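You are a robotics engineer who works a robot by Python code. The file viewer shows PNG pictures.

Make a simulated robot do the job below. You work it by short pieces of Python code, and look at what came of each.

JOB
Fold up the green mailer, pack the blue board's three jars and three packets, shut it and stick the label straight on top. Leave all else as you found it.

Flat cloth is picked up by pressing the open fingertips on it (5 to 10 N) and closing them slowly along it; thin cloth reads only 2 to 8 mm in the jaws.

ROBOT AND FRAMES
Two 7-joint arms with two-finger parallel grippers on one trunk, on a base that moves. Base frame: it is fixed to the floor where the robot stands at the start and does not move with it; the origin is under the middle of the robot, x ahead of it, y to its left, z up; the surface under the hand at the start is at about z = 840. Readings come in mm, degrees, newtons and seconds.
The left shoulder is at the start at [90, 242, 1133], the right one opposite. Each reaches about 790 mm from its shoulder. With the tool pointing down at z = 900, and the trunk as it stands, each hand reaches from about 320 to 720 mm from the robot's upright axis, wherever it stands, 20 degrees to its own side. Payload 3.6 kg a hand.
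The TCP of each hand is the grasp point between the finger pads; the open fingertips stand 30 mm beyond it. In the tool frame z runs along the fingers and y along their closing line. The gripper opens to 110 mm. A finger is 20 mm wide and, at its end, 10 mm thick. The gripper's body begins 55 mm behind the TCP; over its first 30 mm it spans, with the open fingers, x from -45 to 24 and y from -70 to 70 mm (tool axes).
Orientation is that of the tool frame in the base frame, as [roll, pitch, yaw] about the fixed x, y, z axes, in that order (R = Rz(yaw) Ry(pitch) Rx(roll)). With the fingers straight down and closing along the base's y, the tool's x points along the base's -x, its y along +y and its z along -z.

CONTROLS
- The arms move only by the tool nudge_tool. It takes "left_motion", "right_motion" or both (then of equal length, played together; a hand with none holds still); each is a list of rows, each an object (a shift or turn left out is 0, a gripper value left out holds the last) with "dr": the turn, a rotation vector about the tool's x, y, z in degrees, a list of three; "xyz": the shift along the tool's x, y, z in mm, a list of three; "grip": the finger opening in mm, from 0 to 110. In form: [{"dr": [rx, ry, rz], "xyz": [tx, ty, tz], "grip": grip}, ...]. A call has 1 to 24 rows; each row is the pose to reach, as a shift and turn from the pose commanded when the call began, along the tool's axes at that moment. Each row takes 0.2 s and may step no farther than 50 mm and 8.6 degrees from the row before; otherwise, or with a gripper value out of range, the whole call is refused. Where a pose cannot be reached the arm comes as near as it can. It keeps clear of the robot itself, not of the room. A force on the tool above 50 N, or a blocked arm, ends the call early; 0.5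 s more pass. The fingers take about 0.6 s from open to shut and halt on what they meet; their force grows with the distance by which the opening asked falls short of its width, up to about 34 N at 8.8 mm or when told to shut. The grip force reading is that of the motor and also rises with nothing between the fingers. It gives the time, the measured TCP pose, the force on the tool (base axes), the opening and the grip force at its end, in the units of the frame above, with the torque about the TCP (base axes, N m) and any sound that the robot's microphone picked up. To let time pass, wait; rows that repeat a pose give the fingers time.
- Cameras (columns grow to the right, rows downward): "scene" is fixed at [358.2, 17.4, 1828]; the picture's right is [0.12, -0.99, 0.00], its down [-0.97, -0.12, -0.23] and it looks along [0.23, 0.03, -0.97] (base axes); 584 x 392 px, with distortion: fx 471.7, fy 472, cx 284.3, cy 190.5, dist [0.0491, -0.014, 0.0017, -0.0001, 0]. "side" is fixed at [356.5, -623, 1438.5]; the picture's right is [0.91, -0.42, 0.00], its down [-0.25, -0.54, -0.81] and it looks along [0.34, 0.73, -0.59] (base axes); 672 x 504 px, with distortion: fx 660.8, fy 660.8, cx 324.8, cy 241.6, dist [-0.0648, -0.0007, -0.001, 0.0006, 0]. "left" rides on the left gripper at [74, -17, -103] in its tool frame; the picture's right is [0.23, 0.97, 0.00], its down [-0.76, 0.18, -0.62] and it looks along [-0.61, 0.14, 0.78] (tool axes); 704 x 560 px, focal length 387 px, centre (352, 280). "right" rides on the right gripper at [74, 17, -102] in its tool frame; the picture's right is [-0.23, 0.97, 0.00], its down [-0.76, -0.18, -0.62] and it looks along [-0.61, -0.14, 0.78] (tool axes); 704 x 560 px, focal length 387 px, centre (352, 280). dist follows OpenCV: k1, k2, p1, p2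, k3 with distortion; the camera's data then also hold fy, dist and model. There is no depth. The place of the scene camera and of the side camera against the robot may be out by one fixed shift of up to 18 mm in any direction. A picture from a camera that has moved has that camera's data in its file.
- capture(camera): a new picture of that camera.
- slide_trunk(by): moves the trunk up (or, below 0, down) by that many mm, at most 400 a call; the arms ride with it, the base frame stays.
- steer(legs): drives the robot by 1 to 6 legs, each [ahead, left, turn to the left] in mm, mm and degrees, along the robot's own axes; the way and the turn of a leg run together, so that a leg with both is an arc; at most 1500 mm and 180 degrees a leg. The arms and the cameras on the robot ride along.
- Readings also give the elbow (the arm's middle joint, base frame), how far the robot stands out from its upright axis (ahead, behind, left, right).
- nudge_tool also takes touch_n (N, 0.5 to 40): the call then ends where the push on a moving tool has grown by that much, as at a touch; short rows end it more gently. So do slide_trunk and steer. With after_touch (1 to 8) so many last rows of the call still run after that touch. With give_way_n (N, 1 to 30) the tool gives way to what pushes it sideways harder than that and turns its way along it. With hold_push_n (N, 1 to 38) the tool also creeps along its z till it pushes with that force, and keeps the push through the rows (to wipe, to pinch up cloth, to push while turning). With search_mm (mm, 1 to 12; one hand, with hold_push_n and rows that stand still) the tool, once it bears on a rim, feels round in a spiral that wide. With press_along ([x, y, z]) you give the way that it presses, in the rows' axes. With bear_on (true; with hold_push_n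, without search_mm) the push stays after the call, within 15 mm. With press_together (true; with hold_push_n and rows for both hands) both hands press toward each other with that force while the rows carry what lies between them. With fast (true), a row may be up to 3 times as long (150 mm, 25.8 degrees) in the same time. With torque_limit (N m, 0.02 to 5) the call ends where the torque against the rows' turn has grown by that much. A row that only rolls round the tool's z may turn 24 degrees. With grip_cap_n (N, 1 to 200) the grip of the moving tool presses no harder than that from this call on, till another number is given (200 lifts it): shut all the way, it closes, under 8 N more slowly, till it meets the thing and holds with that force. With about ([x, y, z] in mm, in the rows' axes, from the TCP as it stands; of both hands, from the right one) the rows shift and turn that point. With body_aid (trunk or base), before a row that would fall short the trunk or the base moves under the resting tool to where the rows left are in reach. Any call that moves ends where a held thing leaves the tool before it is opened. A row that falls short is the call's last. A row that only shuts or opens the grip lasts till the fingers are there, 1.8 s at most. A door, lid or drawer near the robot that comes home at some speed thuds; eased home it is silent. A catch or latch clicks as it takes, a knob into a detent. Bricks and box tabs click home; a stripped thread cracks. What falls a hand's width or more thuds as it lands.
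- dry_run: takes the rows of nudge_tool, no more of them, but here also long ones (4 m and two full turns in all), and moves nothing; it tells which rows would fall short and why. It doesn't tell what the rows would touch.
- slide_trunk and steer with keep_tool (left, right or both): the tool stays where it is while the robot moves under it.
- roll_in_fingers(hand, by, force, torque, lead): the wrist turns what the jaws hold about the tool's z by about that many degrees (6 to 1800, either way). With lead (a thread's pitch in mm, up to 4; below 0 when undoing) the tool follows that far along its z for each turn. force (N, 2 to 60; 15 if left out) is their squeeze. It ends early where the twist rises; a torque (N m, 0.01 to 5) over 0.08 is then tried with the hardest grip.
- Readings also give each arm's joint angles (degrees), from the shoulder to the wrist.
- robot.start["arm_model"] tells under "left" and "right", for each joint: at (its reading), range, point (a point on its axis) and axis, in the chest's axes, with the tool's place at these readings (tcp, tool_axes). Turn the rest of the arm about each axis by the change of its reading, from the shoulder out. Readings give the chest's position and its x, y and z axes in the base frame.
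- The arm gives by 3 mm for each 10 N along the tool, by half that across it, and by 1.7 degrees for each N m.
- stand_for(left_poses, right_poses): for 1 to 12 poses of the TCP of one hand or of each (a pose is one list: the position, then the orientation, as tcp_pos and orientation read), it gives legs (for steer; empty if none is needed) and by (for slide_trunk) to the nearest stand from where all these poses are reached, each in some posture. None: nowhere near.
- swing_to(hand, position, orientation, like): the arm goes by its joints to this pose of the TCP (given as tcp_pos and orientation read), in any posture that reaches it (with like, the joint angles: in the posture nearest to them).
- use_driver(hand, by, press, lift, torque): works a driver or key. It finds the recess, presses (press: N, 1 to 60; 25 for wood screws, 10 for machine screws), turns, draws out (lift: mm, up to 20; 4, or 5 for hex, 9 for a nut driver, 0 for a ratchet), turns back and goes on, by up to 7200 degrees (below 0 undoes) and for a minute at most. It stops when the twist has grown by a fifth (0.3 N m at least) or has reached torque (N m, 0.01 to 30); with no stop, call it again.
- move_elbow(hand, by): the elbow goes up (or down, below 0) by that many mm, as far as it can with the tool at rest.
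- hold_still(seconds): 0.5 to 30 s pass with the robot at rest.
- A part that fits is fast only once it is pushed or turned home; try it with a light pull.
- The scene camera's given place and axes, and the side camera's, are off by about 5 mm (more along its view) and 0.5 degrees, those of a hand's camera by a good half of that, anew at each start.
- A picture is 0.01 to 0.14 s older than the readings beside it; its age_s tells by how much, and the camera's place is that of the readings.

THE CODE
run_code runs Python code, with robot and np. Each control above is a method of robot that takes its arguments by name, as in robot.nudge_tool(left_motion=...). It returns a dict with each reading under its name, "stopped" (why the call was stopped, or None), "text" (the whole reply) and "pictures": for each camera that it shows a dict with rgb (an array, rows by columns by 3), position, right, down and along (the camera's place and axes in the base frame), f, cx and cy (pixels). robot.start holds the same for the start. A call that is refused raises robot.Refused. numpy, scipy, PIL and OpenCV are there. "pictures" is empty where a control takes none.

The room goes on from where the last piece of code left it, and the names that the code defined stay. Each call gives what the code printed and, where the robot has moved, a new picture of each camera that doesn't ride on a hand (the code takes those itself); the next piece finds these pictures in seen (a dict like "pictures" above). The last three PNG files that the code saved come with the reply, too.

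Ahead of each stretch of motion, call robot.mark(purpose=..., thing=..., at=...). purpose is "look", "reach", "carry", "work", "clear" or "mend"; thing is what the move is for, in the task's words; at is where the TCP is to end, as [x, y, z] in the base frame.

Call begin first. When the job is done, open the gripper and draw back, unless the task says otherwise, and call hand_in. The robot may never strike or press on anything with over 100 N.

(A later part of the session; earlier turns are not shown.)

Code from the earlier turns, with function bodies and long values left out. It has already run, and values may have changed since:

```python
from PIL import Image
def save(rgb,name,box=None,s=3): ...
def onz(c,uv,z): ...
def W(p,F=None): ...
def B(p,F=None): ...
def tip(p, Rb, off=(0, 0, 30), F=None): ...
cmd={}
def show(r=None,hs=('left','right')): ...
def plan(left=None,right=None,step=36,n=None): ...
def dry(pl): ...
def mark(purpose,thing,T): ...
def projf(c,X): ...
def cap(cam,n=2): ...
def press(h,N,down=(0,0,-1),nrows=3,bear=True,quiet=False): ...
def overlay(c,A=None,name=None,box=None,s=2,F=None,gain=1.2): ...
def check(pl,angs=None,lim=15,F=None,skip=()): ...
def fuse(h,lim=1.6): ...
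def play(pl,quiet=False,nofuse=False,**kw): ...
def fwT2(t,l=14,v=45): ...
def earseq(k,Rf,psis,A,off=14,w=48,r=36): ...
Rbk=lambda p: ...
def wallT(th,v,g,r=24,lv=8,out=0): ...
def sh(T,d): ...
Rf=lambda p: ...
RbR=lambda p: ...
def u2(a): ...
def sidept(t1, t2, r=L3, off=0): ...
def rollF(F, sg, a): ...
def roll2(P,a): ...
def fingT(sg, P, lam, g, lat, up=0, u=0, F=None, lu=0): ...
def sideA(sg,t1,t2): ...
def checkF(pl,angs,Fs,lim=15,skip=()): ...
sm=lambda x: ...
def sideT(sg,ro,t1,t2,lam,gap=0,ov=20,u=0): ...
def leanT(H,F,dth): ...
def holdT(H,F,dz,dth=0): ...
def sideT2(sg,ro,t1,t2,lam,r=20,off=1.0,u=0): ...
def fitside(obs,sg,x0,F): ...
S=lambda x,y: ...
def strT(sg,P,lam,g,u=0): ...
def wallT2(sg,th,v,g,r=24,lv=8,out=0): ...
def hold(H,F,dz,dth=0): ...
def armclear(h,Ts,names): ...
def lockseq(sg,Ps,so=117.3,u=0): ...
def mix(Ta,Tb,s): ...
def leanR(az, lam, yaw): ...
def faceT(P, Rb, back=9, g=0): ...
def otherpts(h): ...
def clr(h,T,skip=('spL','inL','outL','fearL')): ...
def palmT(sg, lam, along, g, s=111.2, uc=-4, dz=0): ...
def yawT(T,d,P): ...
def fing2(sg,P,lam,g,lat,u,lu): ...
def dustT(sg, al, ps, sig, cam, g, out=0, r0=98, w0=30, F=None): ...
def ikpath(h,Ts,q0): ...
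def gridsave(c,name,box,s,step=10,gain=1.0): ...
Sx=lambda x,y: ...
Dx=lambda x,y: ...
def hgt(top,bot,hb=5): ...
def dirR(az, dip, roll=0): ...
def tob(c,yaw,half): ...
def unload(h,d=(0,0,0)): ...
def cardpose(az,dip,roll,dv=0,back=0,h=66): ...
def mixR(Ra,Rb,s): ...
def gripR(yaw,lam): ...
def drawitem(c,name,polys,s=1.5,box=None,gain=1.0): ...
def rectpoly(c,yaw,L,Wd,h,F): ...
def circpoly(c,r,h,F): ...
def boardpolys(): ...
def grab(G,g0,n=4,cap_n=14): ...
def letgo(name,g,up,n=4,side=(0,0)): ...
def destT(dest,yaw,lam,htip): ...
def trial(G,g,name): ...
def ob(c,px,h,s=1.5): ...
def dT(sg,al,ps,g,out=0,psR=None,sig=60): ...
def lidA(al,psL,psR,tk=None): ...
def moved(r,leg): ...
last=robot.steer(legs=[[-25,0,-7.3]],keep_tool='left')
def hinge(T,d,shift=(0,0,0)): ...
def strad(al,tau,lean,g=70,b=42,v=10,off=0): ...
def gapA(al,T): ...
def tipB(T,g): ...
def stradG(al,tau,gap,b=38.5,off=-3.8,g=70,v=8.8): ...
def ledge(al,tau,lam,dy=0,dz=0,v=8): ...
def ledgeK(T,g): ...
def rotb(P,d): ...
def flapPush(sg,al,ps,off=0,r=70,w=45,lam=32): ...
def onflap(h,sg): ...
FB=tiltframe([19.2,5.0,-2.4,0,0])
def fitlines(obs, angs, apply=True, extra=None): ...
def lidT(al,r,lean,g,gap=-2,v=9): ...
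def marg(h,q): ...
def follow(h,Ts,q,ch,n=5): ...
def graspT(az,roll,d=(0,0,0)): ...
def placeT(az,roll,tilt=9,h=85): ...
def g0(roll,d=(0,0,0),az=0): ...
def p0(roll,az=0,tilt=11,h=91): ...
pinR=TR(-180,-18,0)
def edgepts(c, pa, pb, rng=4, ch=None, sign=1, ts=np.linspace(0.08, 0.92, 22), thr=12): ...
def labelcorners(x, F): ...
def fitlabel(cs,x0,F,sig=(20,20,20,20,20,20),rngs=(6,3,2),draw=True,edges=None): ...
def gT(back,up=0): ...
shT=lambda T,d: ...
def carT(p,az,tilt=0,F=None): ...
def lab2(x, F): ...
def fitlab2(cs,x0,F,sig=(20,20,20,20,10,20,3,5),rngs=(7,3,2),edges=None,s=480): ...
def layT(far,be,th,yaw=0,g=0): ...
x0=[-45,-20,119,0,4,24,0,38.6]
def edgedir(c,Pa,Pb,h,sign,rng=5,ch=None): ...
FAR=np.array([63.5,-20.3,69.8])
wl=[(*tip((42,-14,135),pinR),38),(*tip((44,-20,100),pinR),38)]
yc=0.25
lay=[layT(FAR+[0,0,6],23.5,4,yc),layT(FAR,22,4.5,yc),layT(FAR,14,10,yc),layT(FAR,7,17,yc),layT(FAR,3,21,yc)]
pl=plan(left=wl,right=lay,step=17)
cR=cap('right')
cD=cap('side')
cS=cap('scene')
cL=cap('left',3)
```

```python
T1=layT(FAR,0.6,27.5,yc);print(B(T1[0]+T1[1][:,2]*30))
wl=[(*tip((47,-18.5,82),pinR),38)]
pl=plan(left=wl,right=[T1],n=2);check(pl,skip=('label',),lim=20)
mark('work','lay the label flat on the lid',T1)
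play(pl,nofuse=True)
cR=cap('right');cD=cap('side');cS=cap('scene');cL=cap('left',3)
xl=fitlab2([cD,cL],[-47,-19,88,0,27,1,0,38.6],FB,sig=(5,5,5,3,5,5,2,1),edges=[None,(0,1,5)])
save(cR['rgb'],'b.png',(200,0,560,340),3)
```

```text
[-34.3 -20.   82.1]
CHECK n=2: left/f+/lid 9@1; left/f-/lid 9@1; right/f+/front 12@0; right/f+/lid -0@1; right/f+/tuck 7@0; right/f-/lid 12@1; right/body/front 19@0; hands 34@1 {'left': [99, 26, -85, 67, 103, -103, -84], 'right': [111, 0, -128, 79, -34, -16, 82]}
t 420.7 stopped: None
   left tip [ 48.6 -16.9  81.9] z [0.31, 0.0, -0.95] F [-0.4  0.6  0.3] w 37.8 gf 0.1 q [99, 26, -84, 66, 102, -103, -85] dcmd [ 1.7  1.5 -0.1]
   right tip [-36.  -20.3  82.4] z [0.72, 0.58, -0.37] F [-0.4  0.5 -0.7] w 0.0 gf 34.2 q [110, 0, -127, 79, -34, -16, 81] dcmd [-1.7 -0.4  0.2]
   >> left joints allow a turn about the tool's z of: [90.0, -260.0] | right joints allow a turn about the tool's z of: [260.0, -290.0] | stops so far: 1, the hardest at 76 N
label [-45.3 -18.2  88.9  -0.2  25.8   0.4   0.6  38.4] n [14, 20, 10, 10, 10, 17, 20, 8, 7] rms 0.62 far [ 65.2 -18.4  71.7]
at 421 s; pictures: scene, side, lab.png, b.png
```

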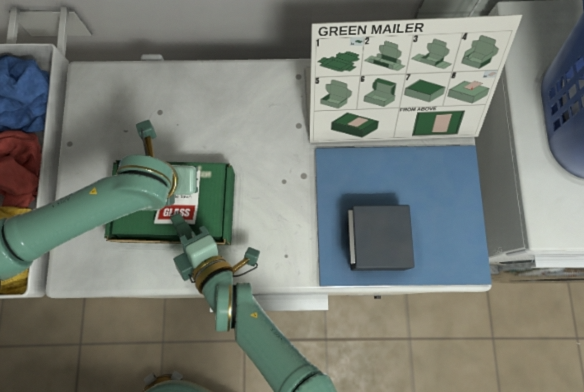

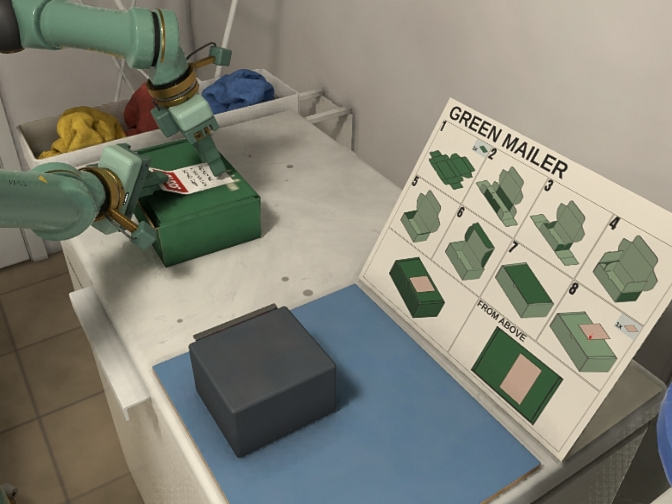

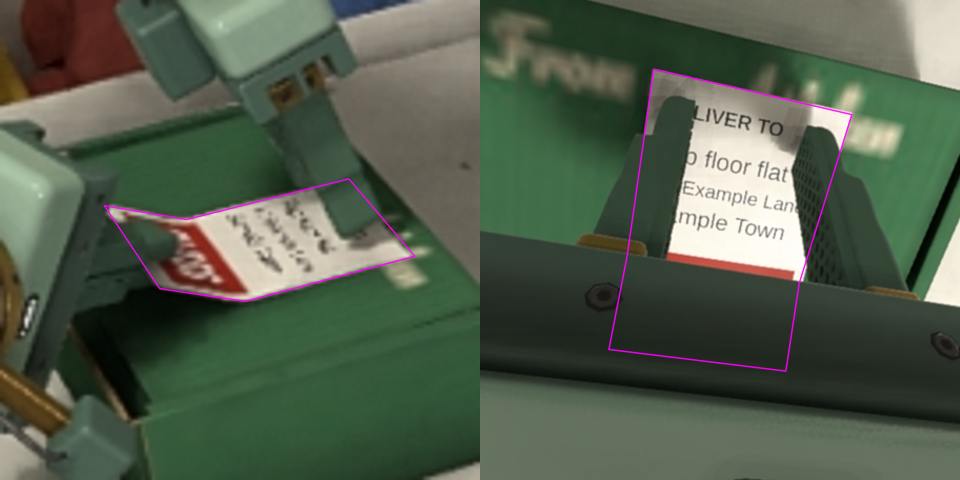

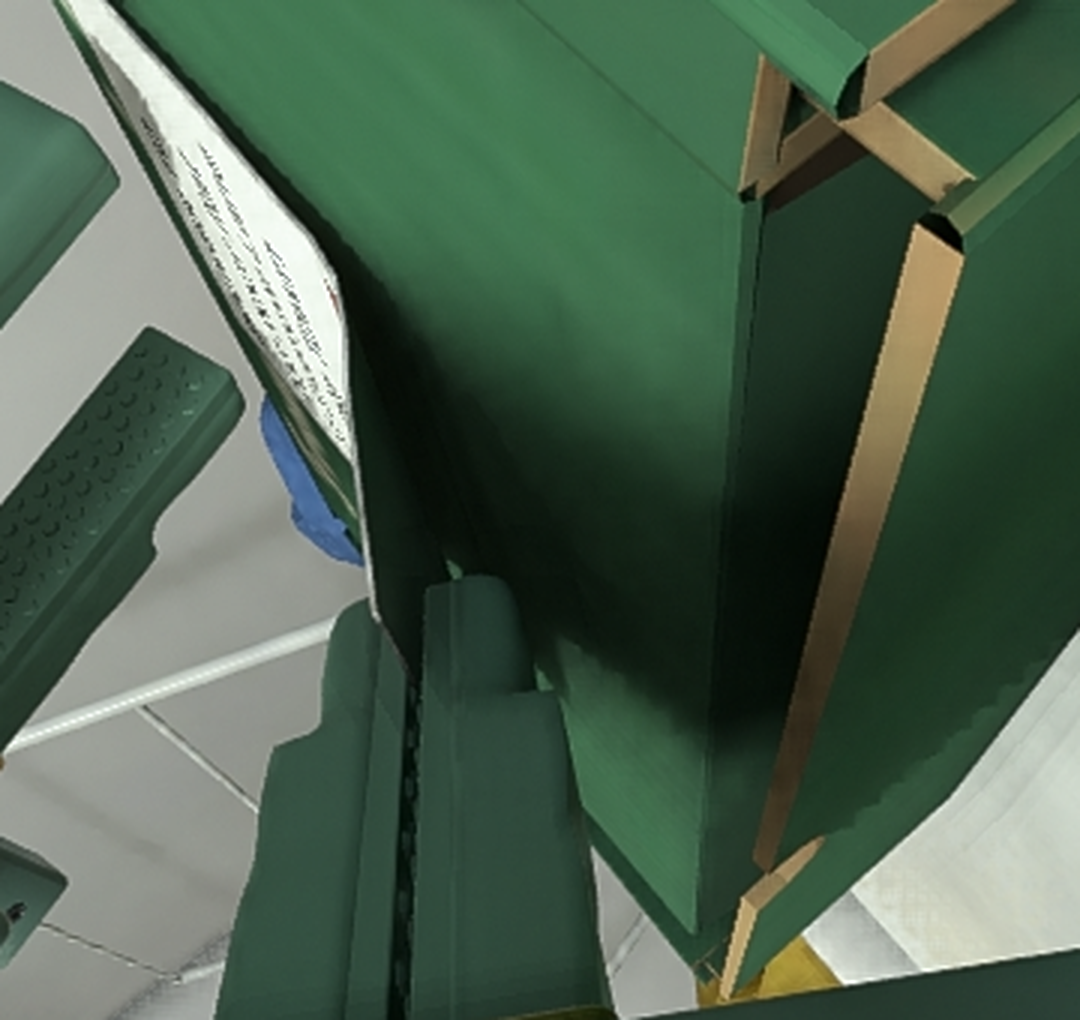

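```python
T=tip((45,-19.5,73),pinR)
mark('work','press the label onto the lid',T)
play(plan(left=[(*T,38)],n=2),nofuse=True,quiet=True);print(last['left_contact_force'])
press('left',9,nrows=5)
cR=cap('right');cD=cap('side');cS=cap('scene');cL=cap('left',3)
xl=fitlab2([cD,cL],[-46,-19,88,0,27,0,0,38.6],FB,sig=(5,5,5,3,5,5,2,1),edges=[None,(0,1,5)])
save(cR['rgb'],'b.png',(200,0,560,340),3)
```

```text
[0.1, 0.9, -0.6]
t 422.6 stopped: None
   left tip [ 44.4 -18.7  71.2] z [0.31, 0.0, -0.95] F [-0.2  0.   9.4] w 37.3 gf 0.1 q [98, 26, -85, 67, 101, -102, -84] dcmd [-0.4  0.   2.7]
   right tip [-36.2 -20.2  82.6] z [0.72, 0.58, -0.38] F [ 0.5  0.3 -0.5] w 0.0 gf 34.0 q [110, 0, -128, 79, -34, -16, 81] dcmd [-1.8 -0.3  0.4]
   >> left joints allow a turn about the tool's z of: [90.0, -260.0] | stops so far: 1, the hardest at 76 N
label [-46.1 -18.4  90.1   0.1  27.7   1.4   0.4  38.7] n [20, 20, 10, 9, 9, 13, 20, 7, 9] rms 0.54 far [ 63.7 -18.1  70.2]
at 423 s; pictures: scene, side, lab.png, b.png
```

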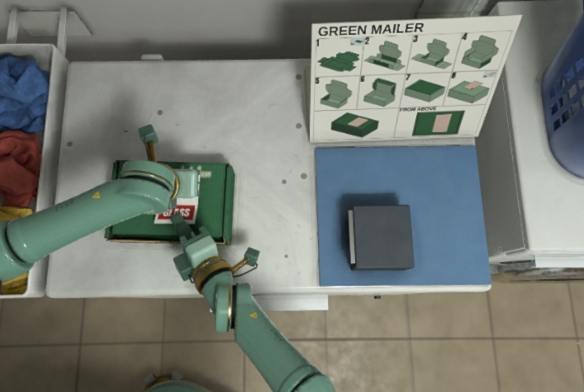

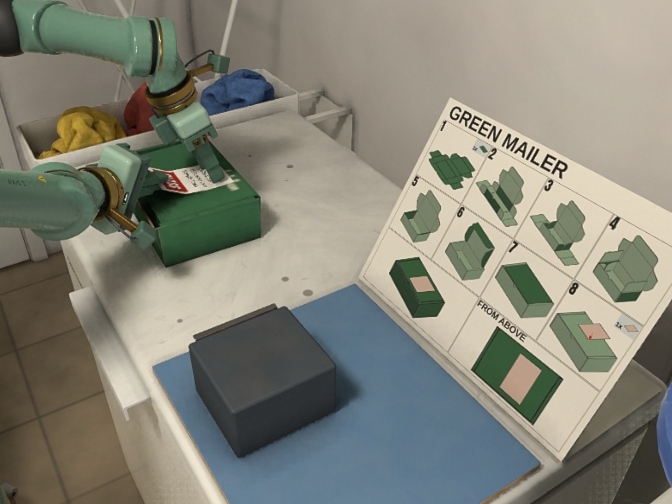

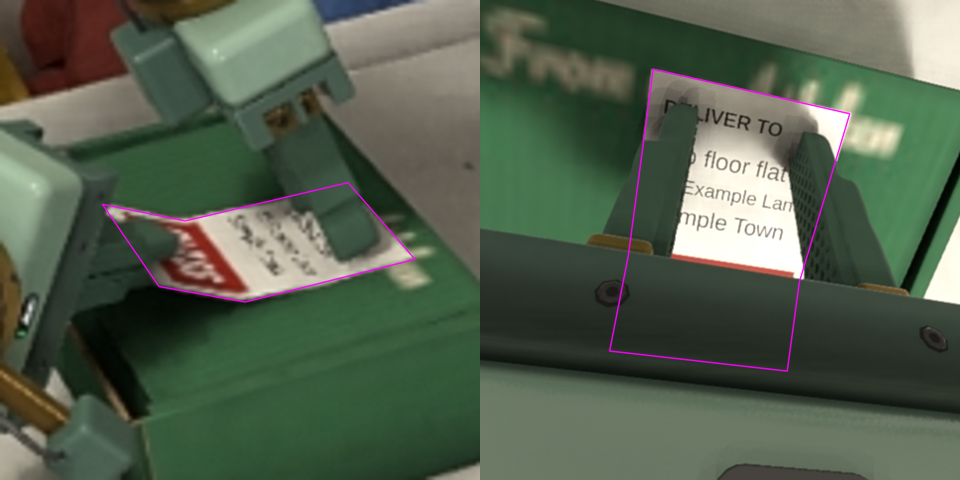

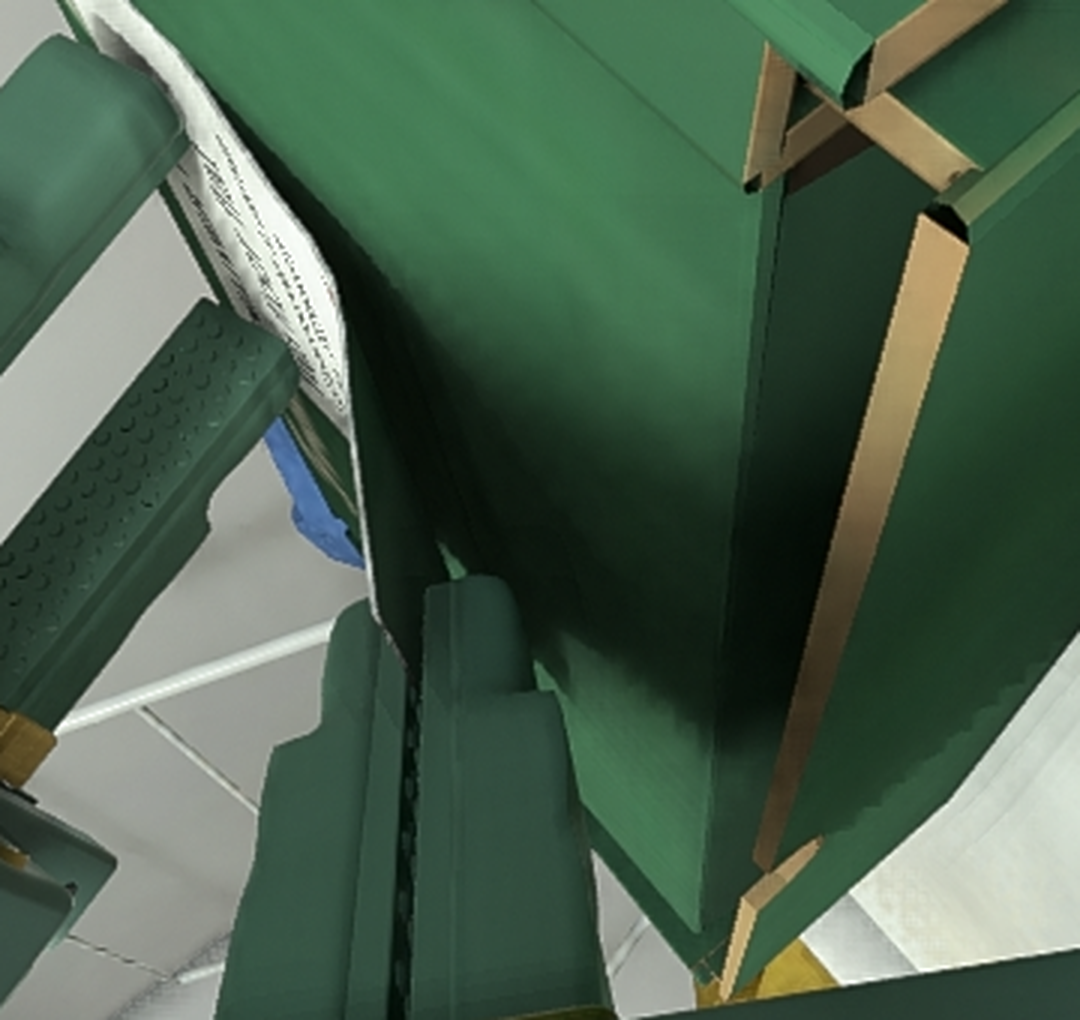

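```python
T0=cmd['right'];tl=lambda d,g:(T0[0]+T0[1]@np.array(d,float),T0[1],g)
rows=[tl((0,-1.5,0),0),tl((0,-3,0),7),tl((0,-3,-4),8),tl((0,-3,-14),8),tl((0,-3,-30),8),tl((0,-3,-52),12),tl((0,-3,-80),26),tl((0,-3,-105),45),tl((0,-3,-115),60)]
pl={'right':rows};check(pl,skip=('label',))
mark('clear','label',rows[-1])
play(pl,nofuse=True)
cR=cap('right');cD=cap('side');cS=cap('scene');cL=cap('left',3)
save(cR['rgb'],'b.png',(200,0,560,340),3);gridsave(cD,'a.png',(100,110,290,280),6,10,1.1)
```

```text
CHECK n=9: right/f+/lid -1@1; right/f+/tuck 8@2; right/f-/lid 13@0; hands 27@1; right/f+/front 13@3 {'right': [124, 16, -133, 106, -28, -24, 80]}
t 425.6 stopped: None
   left tip [ 44.4 -18.7  71.2] z [0.31, 0.0, -0.95] F [-0.7  0.3  8. ] w 37.3 gf 0.1 q [98, 26, -85, 67, 101, -102, -84] dcmd [-0.4  0.   2.7]
   right tip [-116.4  -86.9  126.5] z [0.72, 0.58, -0.37] F [-0.5 -0.2 -0.4] w 59.8 gf 0.1 q [124, 16, -133, 106, -29, -24, 81] dcmd [-0.5 -0.1 -1.7]
   >> right joints allow a turn about the tool's z of: [240.0, -280.0] | stops so far: 1, the hardest at 76 N
at 426 s; pictures: scene, side, b.png, a.png
```

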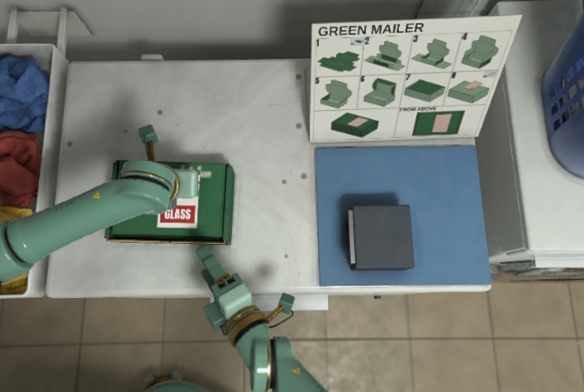

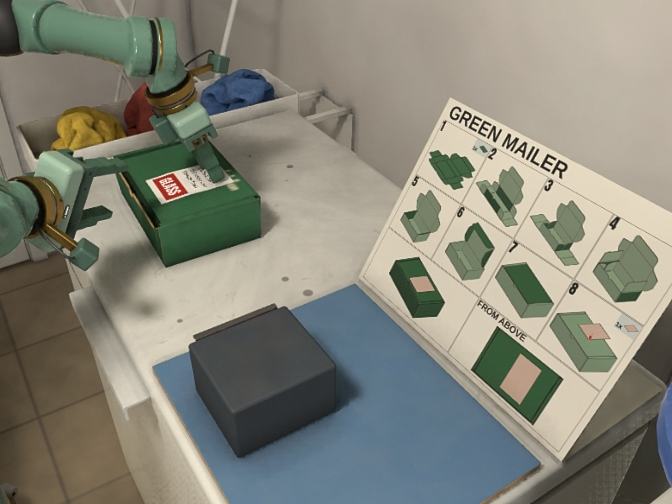

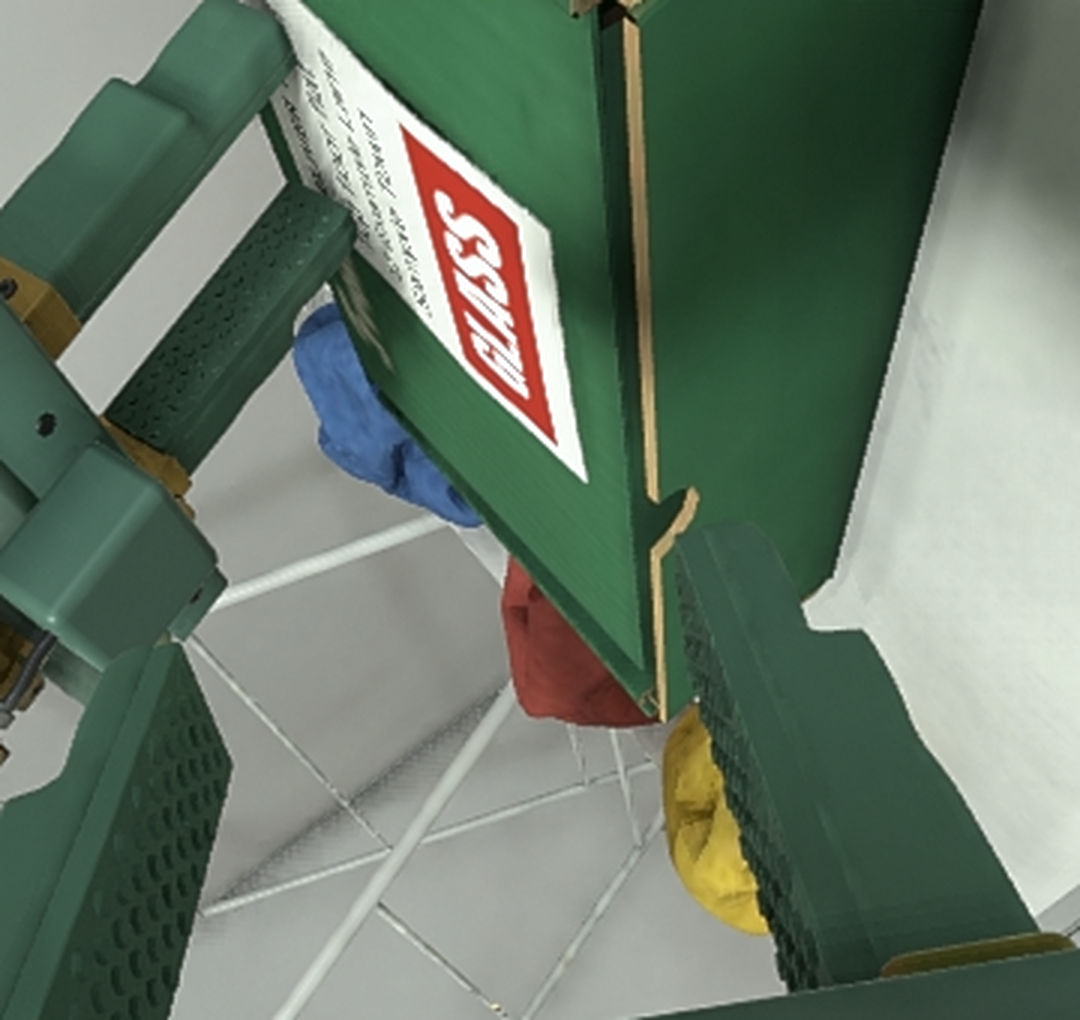

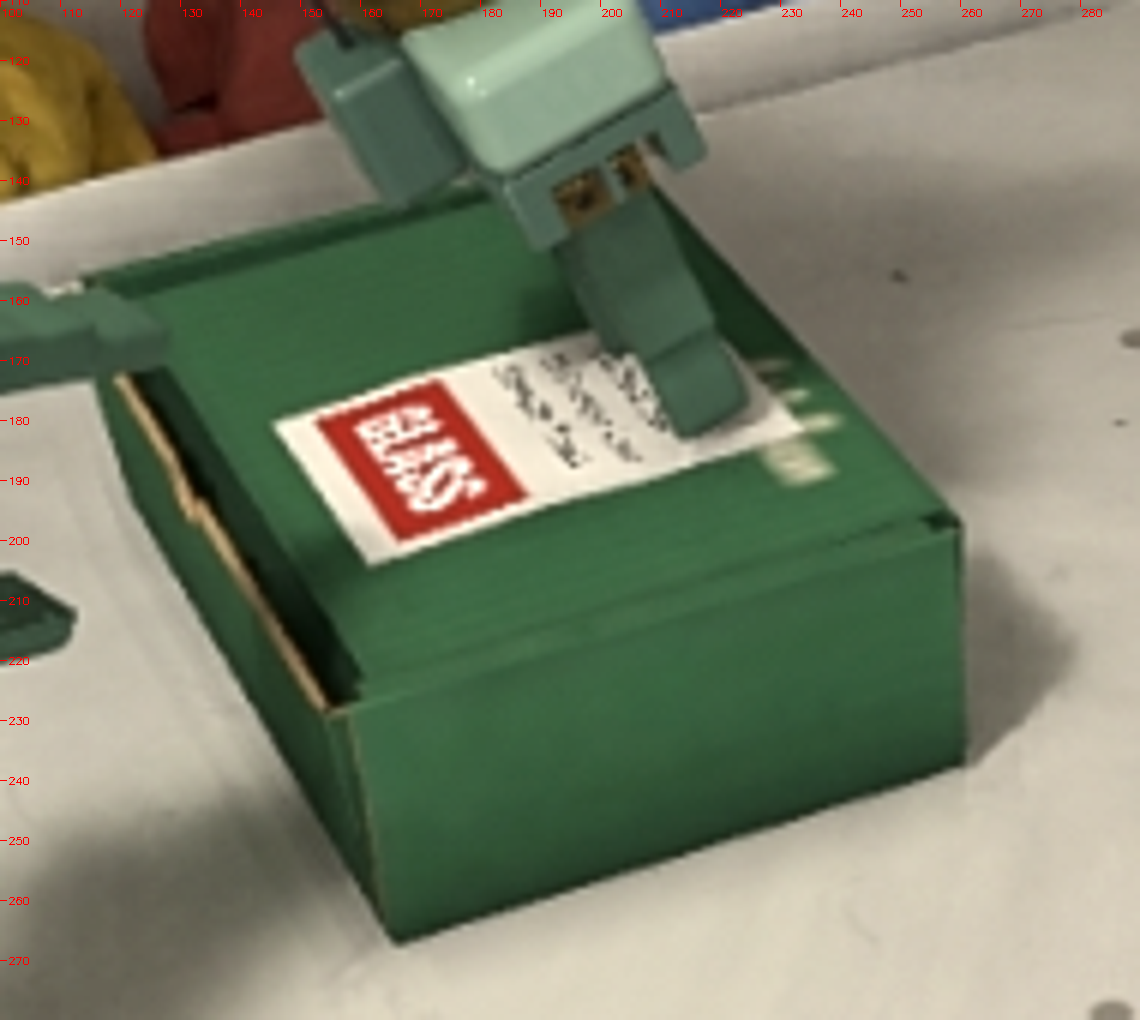

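```python
T0=cmd['right'];wr=[(T0[0]+T0[1]@np.array([0,0,-70.]),T0[1],90)]
wl=[(*tip((42,-19,82),pinR),38),(*tip((28,-19,86),pinR),38),(*tip((17,-19,80),pinR),38),(*tip((16,-19,73),pinR),38)]
pl=plan(left=wl,right=wr,n=5);check(pl,skip=('label',));dry(pl)
check({'left':[(*tip((-22,-19,72),pinR),38)],'right':wr},skip=('label',))
mark('work','press the label onto the lid',wl[-1])
play(pl,quiet=True,nofuse=True);show(hs=('left',))
press('left',10,nrows=6,bear=False)
```

```text
CHECK n=5: left/f+/lid 1@4; left/f-/lid 1@4 {'left': [98, 29, -86, 76, 103, -104, -77], 'right': [131, 27, -136, 118, -31, -24, 80]}
DRY: every row is in reach
CHECK n=1: left/f+/lid -0@0; left/f-/lid -0@0 {'left': [99, 31, -88, 87, 104, -105, -68], 'right': [131, 27, -136, 118, -31, -24, 80]}
t 427.0 stopped: None
   left tip [ 16.3 -17.1  71.4] z [0.31, 0.0, -0.95] F [ 0.1  0.3 -0.8] w 37.7 gf 0.1 q [98, 29, -86, 77, 102, -104, -77] dcmd [ 0.4  1.9 -1.6]
   >> left joints allow a turn about the tool's z of: [90.0, -250.0] | right joints allow a turn about the tool's z of: [220.0, -270.0] | stops so far: 1, the hardest at 76 N
t 428.3 stopped: None
   left tip [ 16.8 -19.5  69.7] z [0.31, 0.0, -0.95] F [-0.8  1.5  8.8] w 37.6 gf 0.0 q [98, 29, -86, 77, 102, -104, -77] dcmd [-0.5  0.2  2.5]
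   right tip [-166.1 -127.7  153.3] z [0.72, 0.58, -0.37] F [-0.  -0.1  0.3] w 89.7 gf 0.0 q [130, 28, -136, 118, -30, -24, 78] dcmd [ 0.2 -0.2 -1.3]
   >> left joints allow a turn about the tool's z of: [90.0, -250.0] | stops so far: 1, the hardest at 76 N
at 428 s; pictures: scene, side
```

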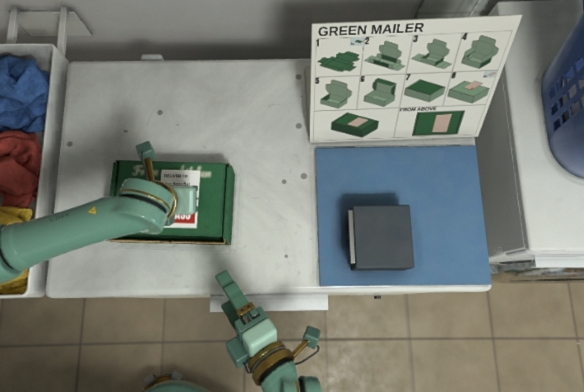

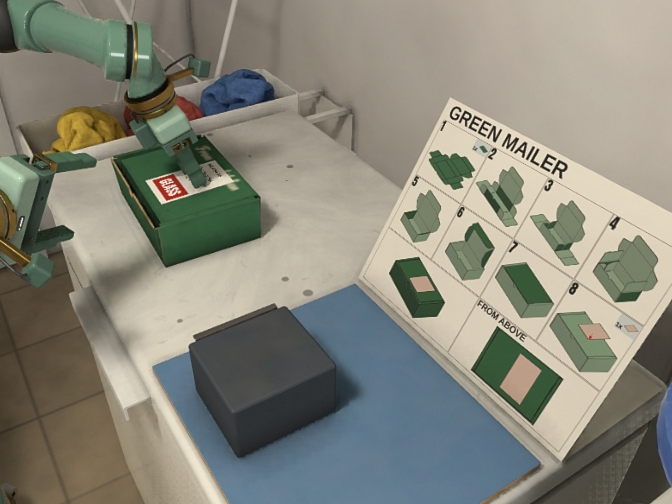

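```python
wl=[(*tip((13,-19,79),pinR),38),(*tip((-4,-19,84),pinR),38),(*tip((-21,-19,78),pinR),38),(*tip((-23,-19,70.5),pinR),38)]
pl=plan(left=wl,n=5)
mark('work','press the label onto the lid',wl[-1])
play(pl,quiet=True,nofuse=True);show(hs=('left',))
press('left',10,nrows=7,bear=False)
cR=cap('right');cD=cap('side');cL=cap('left')
save(cL['rgb'],'a.png',(0,0,704,400),1.8)
```

```text
t 429.7 stopped: None
   left tip [-25.2 -17.3  70.4] z [0.31, -0.0, -0.95] F [1.  0.8 0.4] w 37.7 gf 0.5 q [98, 32, -87, 89, 104, -106, -67] dcmd [-2.3  1.7 -0.1]
   >> left joints allow a turn about the tool's z of: [110.0, -260.0] | stops so far: 1, the hardest at 76 N
t 431.2 stopped: None
   left tip [-25.2 -17.3  70.3] z [0.31, -0.0, -0.95] F [1.4 1.  9.3] w 37.7 gf 0.0 q [98, 32, -87, 88, 104, -106, -68] dcmd [-0.2  0.1  2.6]
   right tip [-166.7 -129.   153.6] z [0.72, 0.58, -0.37] F [ 0.4 -0.   0.6] w 89.7 gf 0.1 q [130, 28, -136, 118, -30, -24, 78] dcmd [-0.4 -1.5 -1. ]
   >> left joints allow a turn about the tool's z of: [110.0, -260.0] | stops so far: 1, the hardest at 76 N
at 431 s; pictures: scene, side, a.png
```

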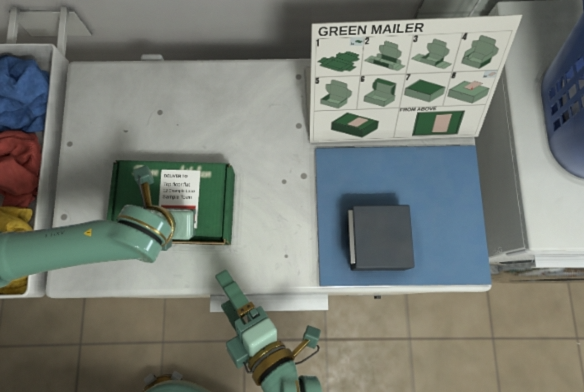

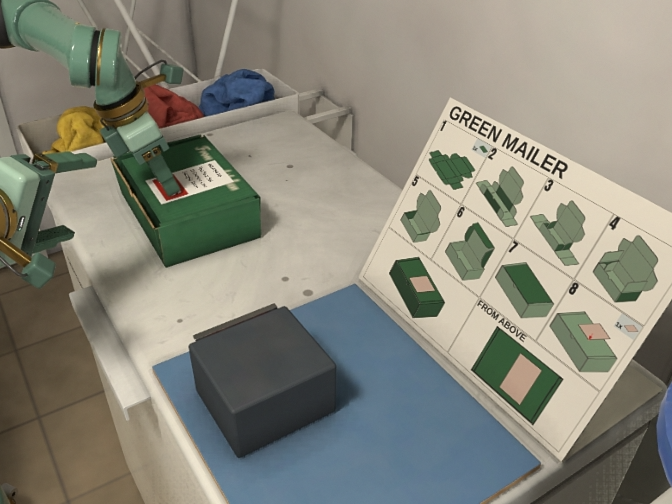

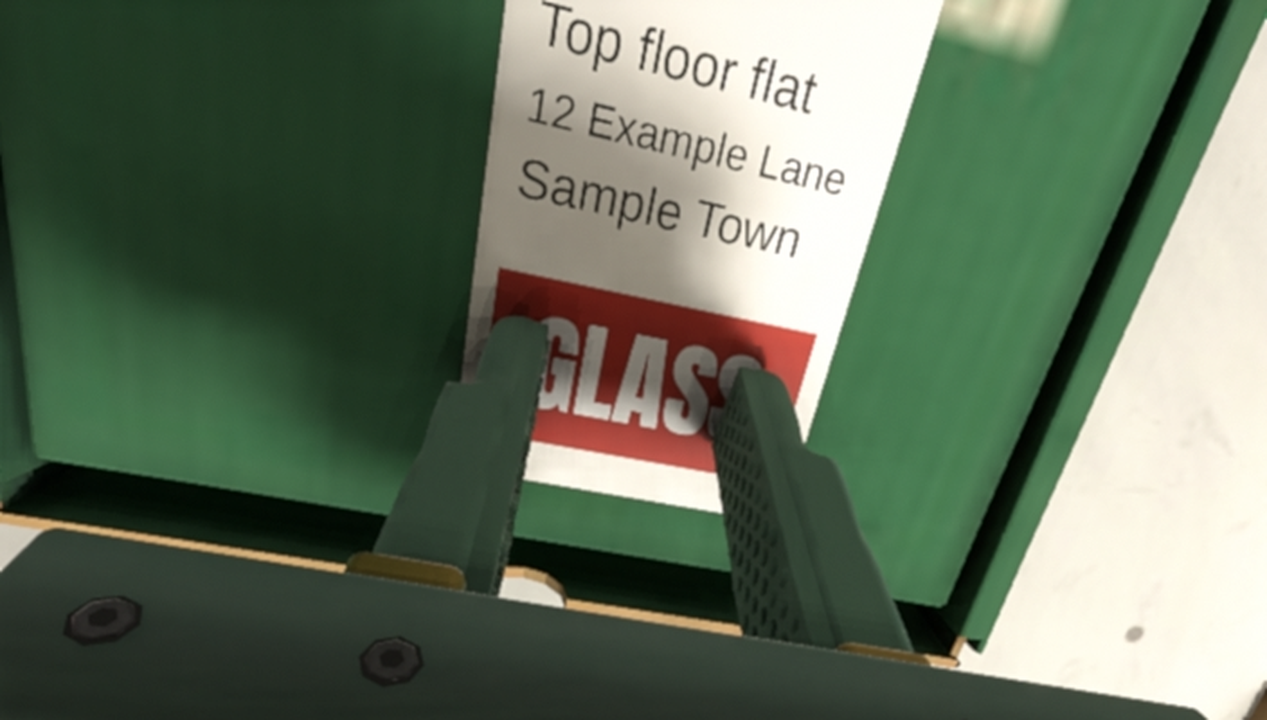

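```python
def gapfront(c):
    a=edgedir(c,(-50.5,-8,68),(-50.5,-30,68),68,-1,rng=8);b=edgedir(c,(-66.5,-8,67.5),(-66.5,-30,67.5),67.5,-1,rng=8,ch=1);return a,b,round(a[1]-b[1],1)
def edgedir(c,Pa,Pb,h,sign,rng=5,ch=None):
    p=projf(c,np.array([W(Pa),W(Pb)]));E=edgepts(c,p[0],p[1],rng,sign=sign,ch=ch,ts=np.linspace(.05,.95,40),thr=4);Q=np.array([B(onz(c,e,FB[0][2]+h)) for e in E]);ax=0 if abs(Pa[0]-Pb[0])>abs(Pa[1]-Pb[1]) else 1
    k=np.polyfit(Q[:,ax],Q[:,1-ax],1);r=Q[:,1-ax]-np.polyval(k,Q[:,ax]);m=np.abs(r)<2*r.std()+.1;k=np.polyfit(Q[m,ax],Q[m,1-ax],1)
    return round(float(np.degrees(np.arctan(k[0]))*(1 if ax==0 else -1)),2),round(float(Q[m,1-ax].mean()),1),int(m.sum())
cLb=cL
print([B(onz(cLb,np.array(p)/1.8,FB[0][2]+68)).round(1) for p in[(620,496),(620,553)]])
mark('work','check that the label holds',sh(cmd['left'],(-7,0,2)))
R=cmd['left'][1];a=R.T@(FB[1]@np.array([0,0,-1.]))
rows=[(*sh(cmd['left'],d)[:2],None) for d in[(0,0,1.8),(-1,0,1.8),(-3,0,1.8),(-5,0,1.8),(-7,0,1.8)]]
play({'left':rows},hold_push_n=3,press_along=[float(v) for v in a])
cL=cap('left');cS=cap('scene')
Image.fromarray(np.vstack([np.array(Image.fromarray(c['rgb']).crop((180,150,540,370)).resize((1080,660),Image.LANCZOS)) for c in(cLb,cL)])).save('a.png')
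```

```text
[array([-49.3, -20. ,  68. ]), array([-63.2, -22.9,  68. ])]
t 432.5 stopped: None
   left tip [-31.6 -16.9  67.8] z [0.31, -0.0, -0.95] F [1.5 1.3 2.3] w 37.7 gf 0.0 q [98, 32, -88, 90, 104, -106, -66] dcmd [0.1 0.2 0.6]
   right tip [-166.2 -129.2  153.5] z [0.72, 0.58, -0.37] F [-1.   0.9  0.2] w 89.7 gf 0.1 q [130, 28, -136, 118, -30, -24, 78] dcmd [ 0.1 -1.7 -1.1]
   >> left joints allow a turn about the tool's z of: [110.0, -240.0] | stops so far: 1, the hardest at 76 N
at 433 s; pictures: scene, side, a.png
```

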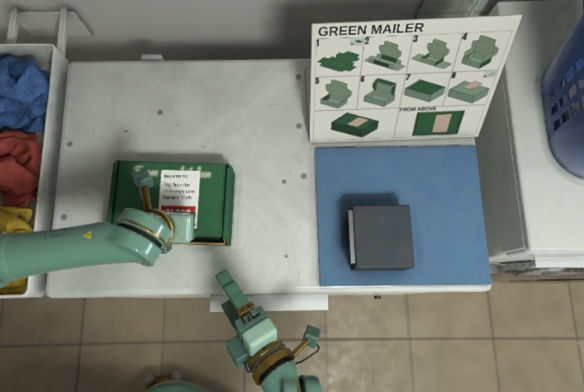

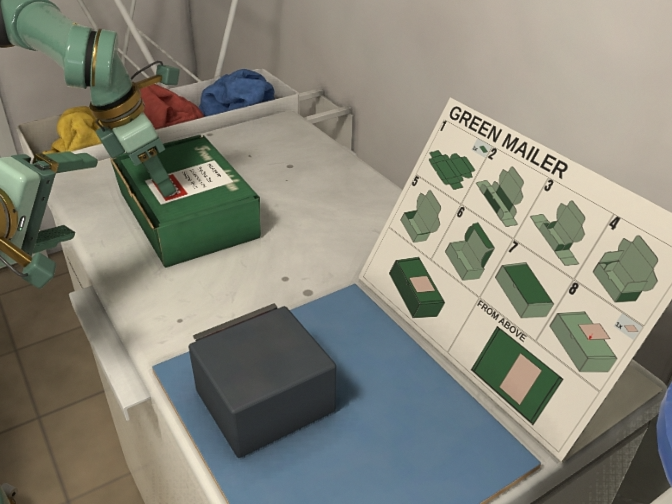

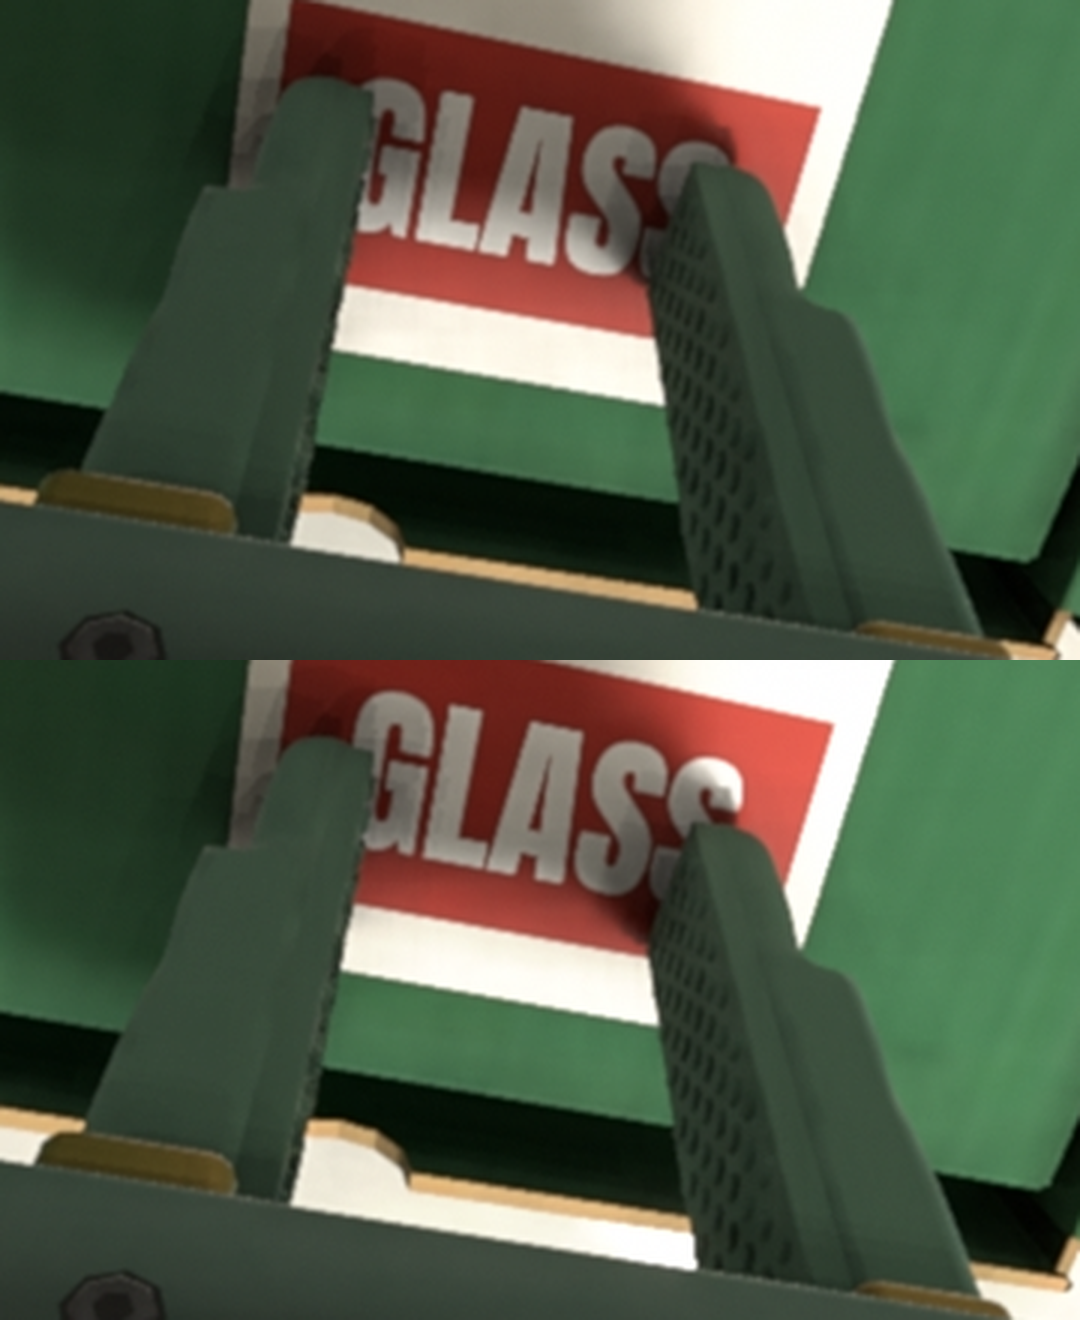

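```python
wl=[(*sh(cmd['left'],(-4,3,28)),40),(*tip((-65,40,150),pinR),70),(*tip((-125,110,190),pinR),95)]
pl=plan(left=wl,step=40);check(pl,skip=('label',));dry(pl)
mark('clear','labelled mailer',wl[-1])
play(pl)
cR=cap('right');cD=cap('side',4);cS=cap('scene',4);cL=cap('left')
gridsave(cD,'a.png',(100,110,290,280),6,10,1.15);gridsave(cS,'b.png',(90,140,260,260),7,10,1.2)
xl=fitlabel([cS,cD],[7,-18.5,69,0,-1,0],FB,sig=(10,10,10,5,3,3),draw=False)
Image.fromarray(np.hstack([cL['rgb'],cR['rgb']])).save('c.png')
```

```text
CHECK n=7: left/f+/lid 12@0; left/f-/lid 12@0 {'left': [120, 57, -89, 122, 131, -121, -52]}
DRY: every row is in reach
t 434.3 stopped: None
   left tip [-126.8  110.1  189.7] z [0.31, 0.0, -0.95] F [ 0.1  1.6 -0.5] w 94.8 gf 0.1 q [119, 57, -88, 123, 131, -122, -51] dcmd [-1.8  0.1 -0.3]
   right tip [-166.1 -128.9  153.3] z [0.72, 0.58, -0.37] F [-0.4  0.3 -0.1] w 89.7 gf 0.0 q [130, 27, -136, 118, -30, -24, 78] dcmd [ 0.2 -1.5 -1.3]
   >> left joints allow a turn about the tool's z of: [150.0, -250.0] | stops so far: 1, the hardest at 76 N
label [  4.5 -18.6  69.6   0.5  -1.9   0.7] n [22, 22, 22, 22, 22, 22, 22, 22] rms 0.31
at 434 s; pictures: scene, side, a.png, b.png, c.png
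```

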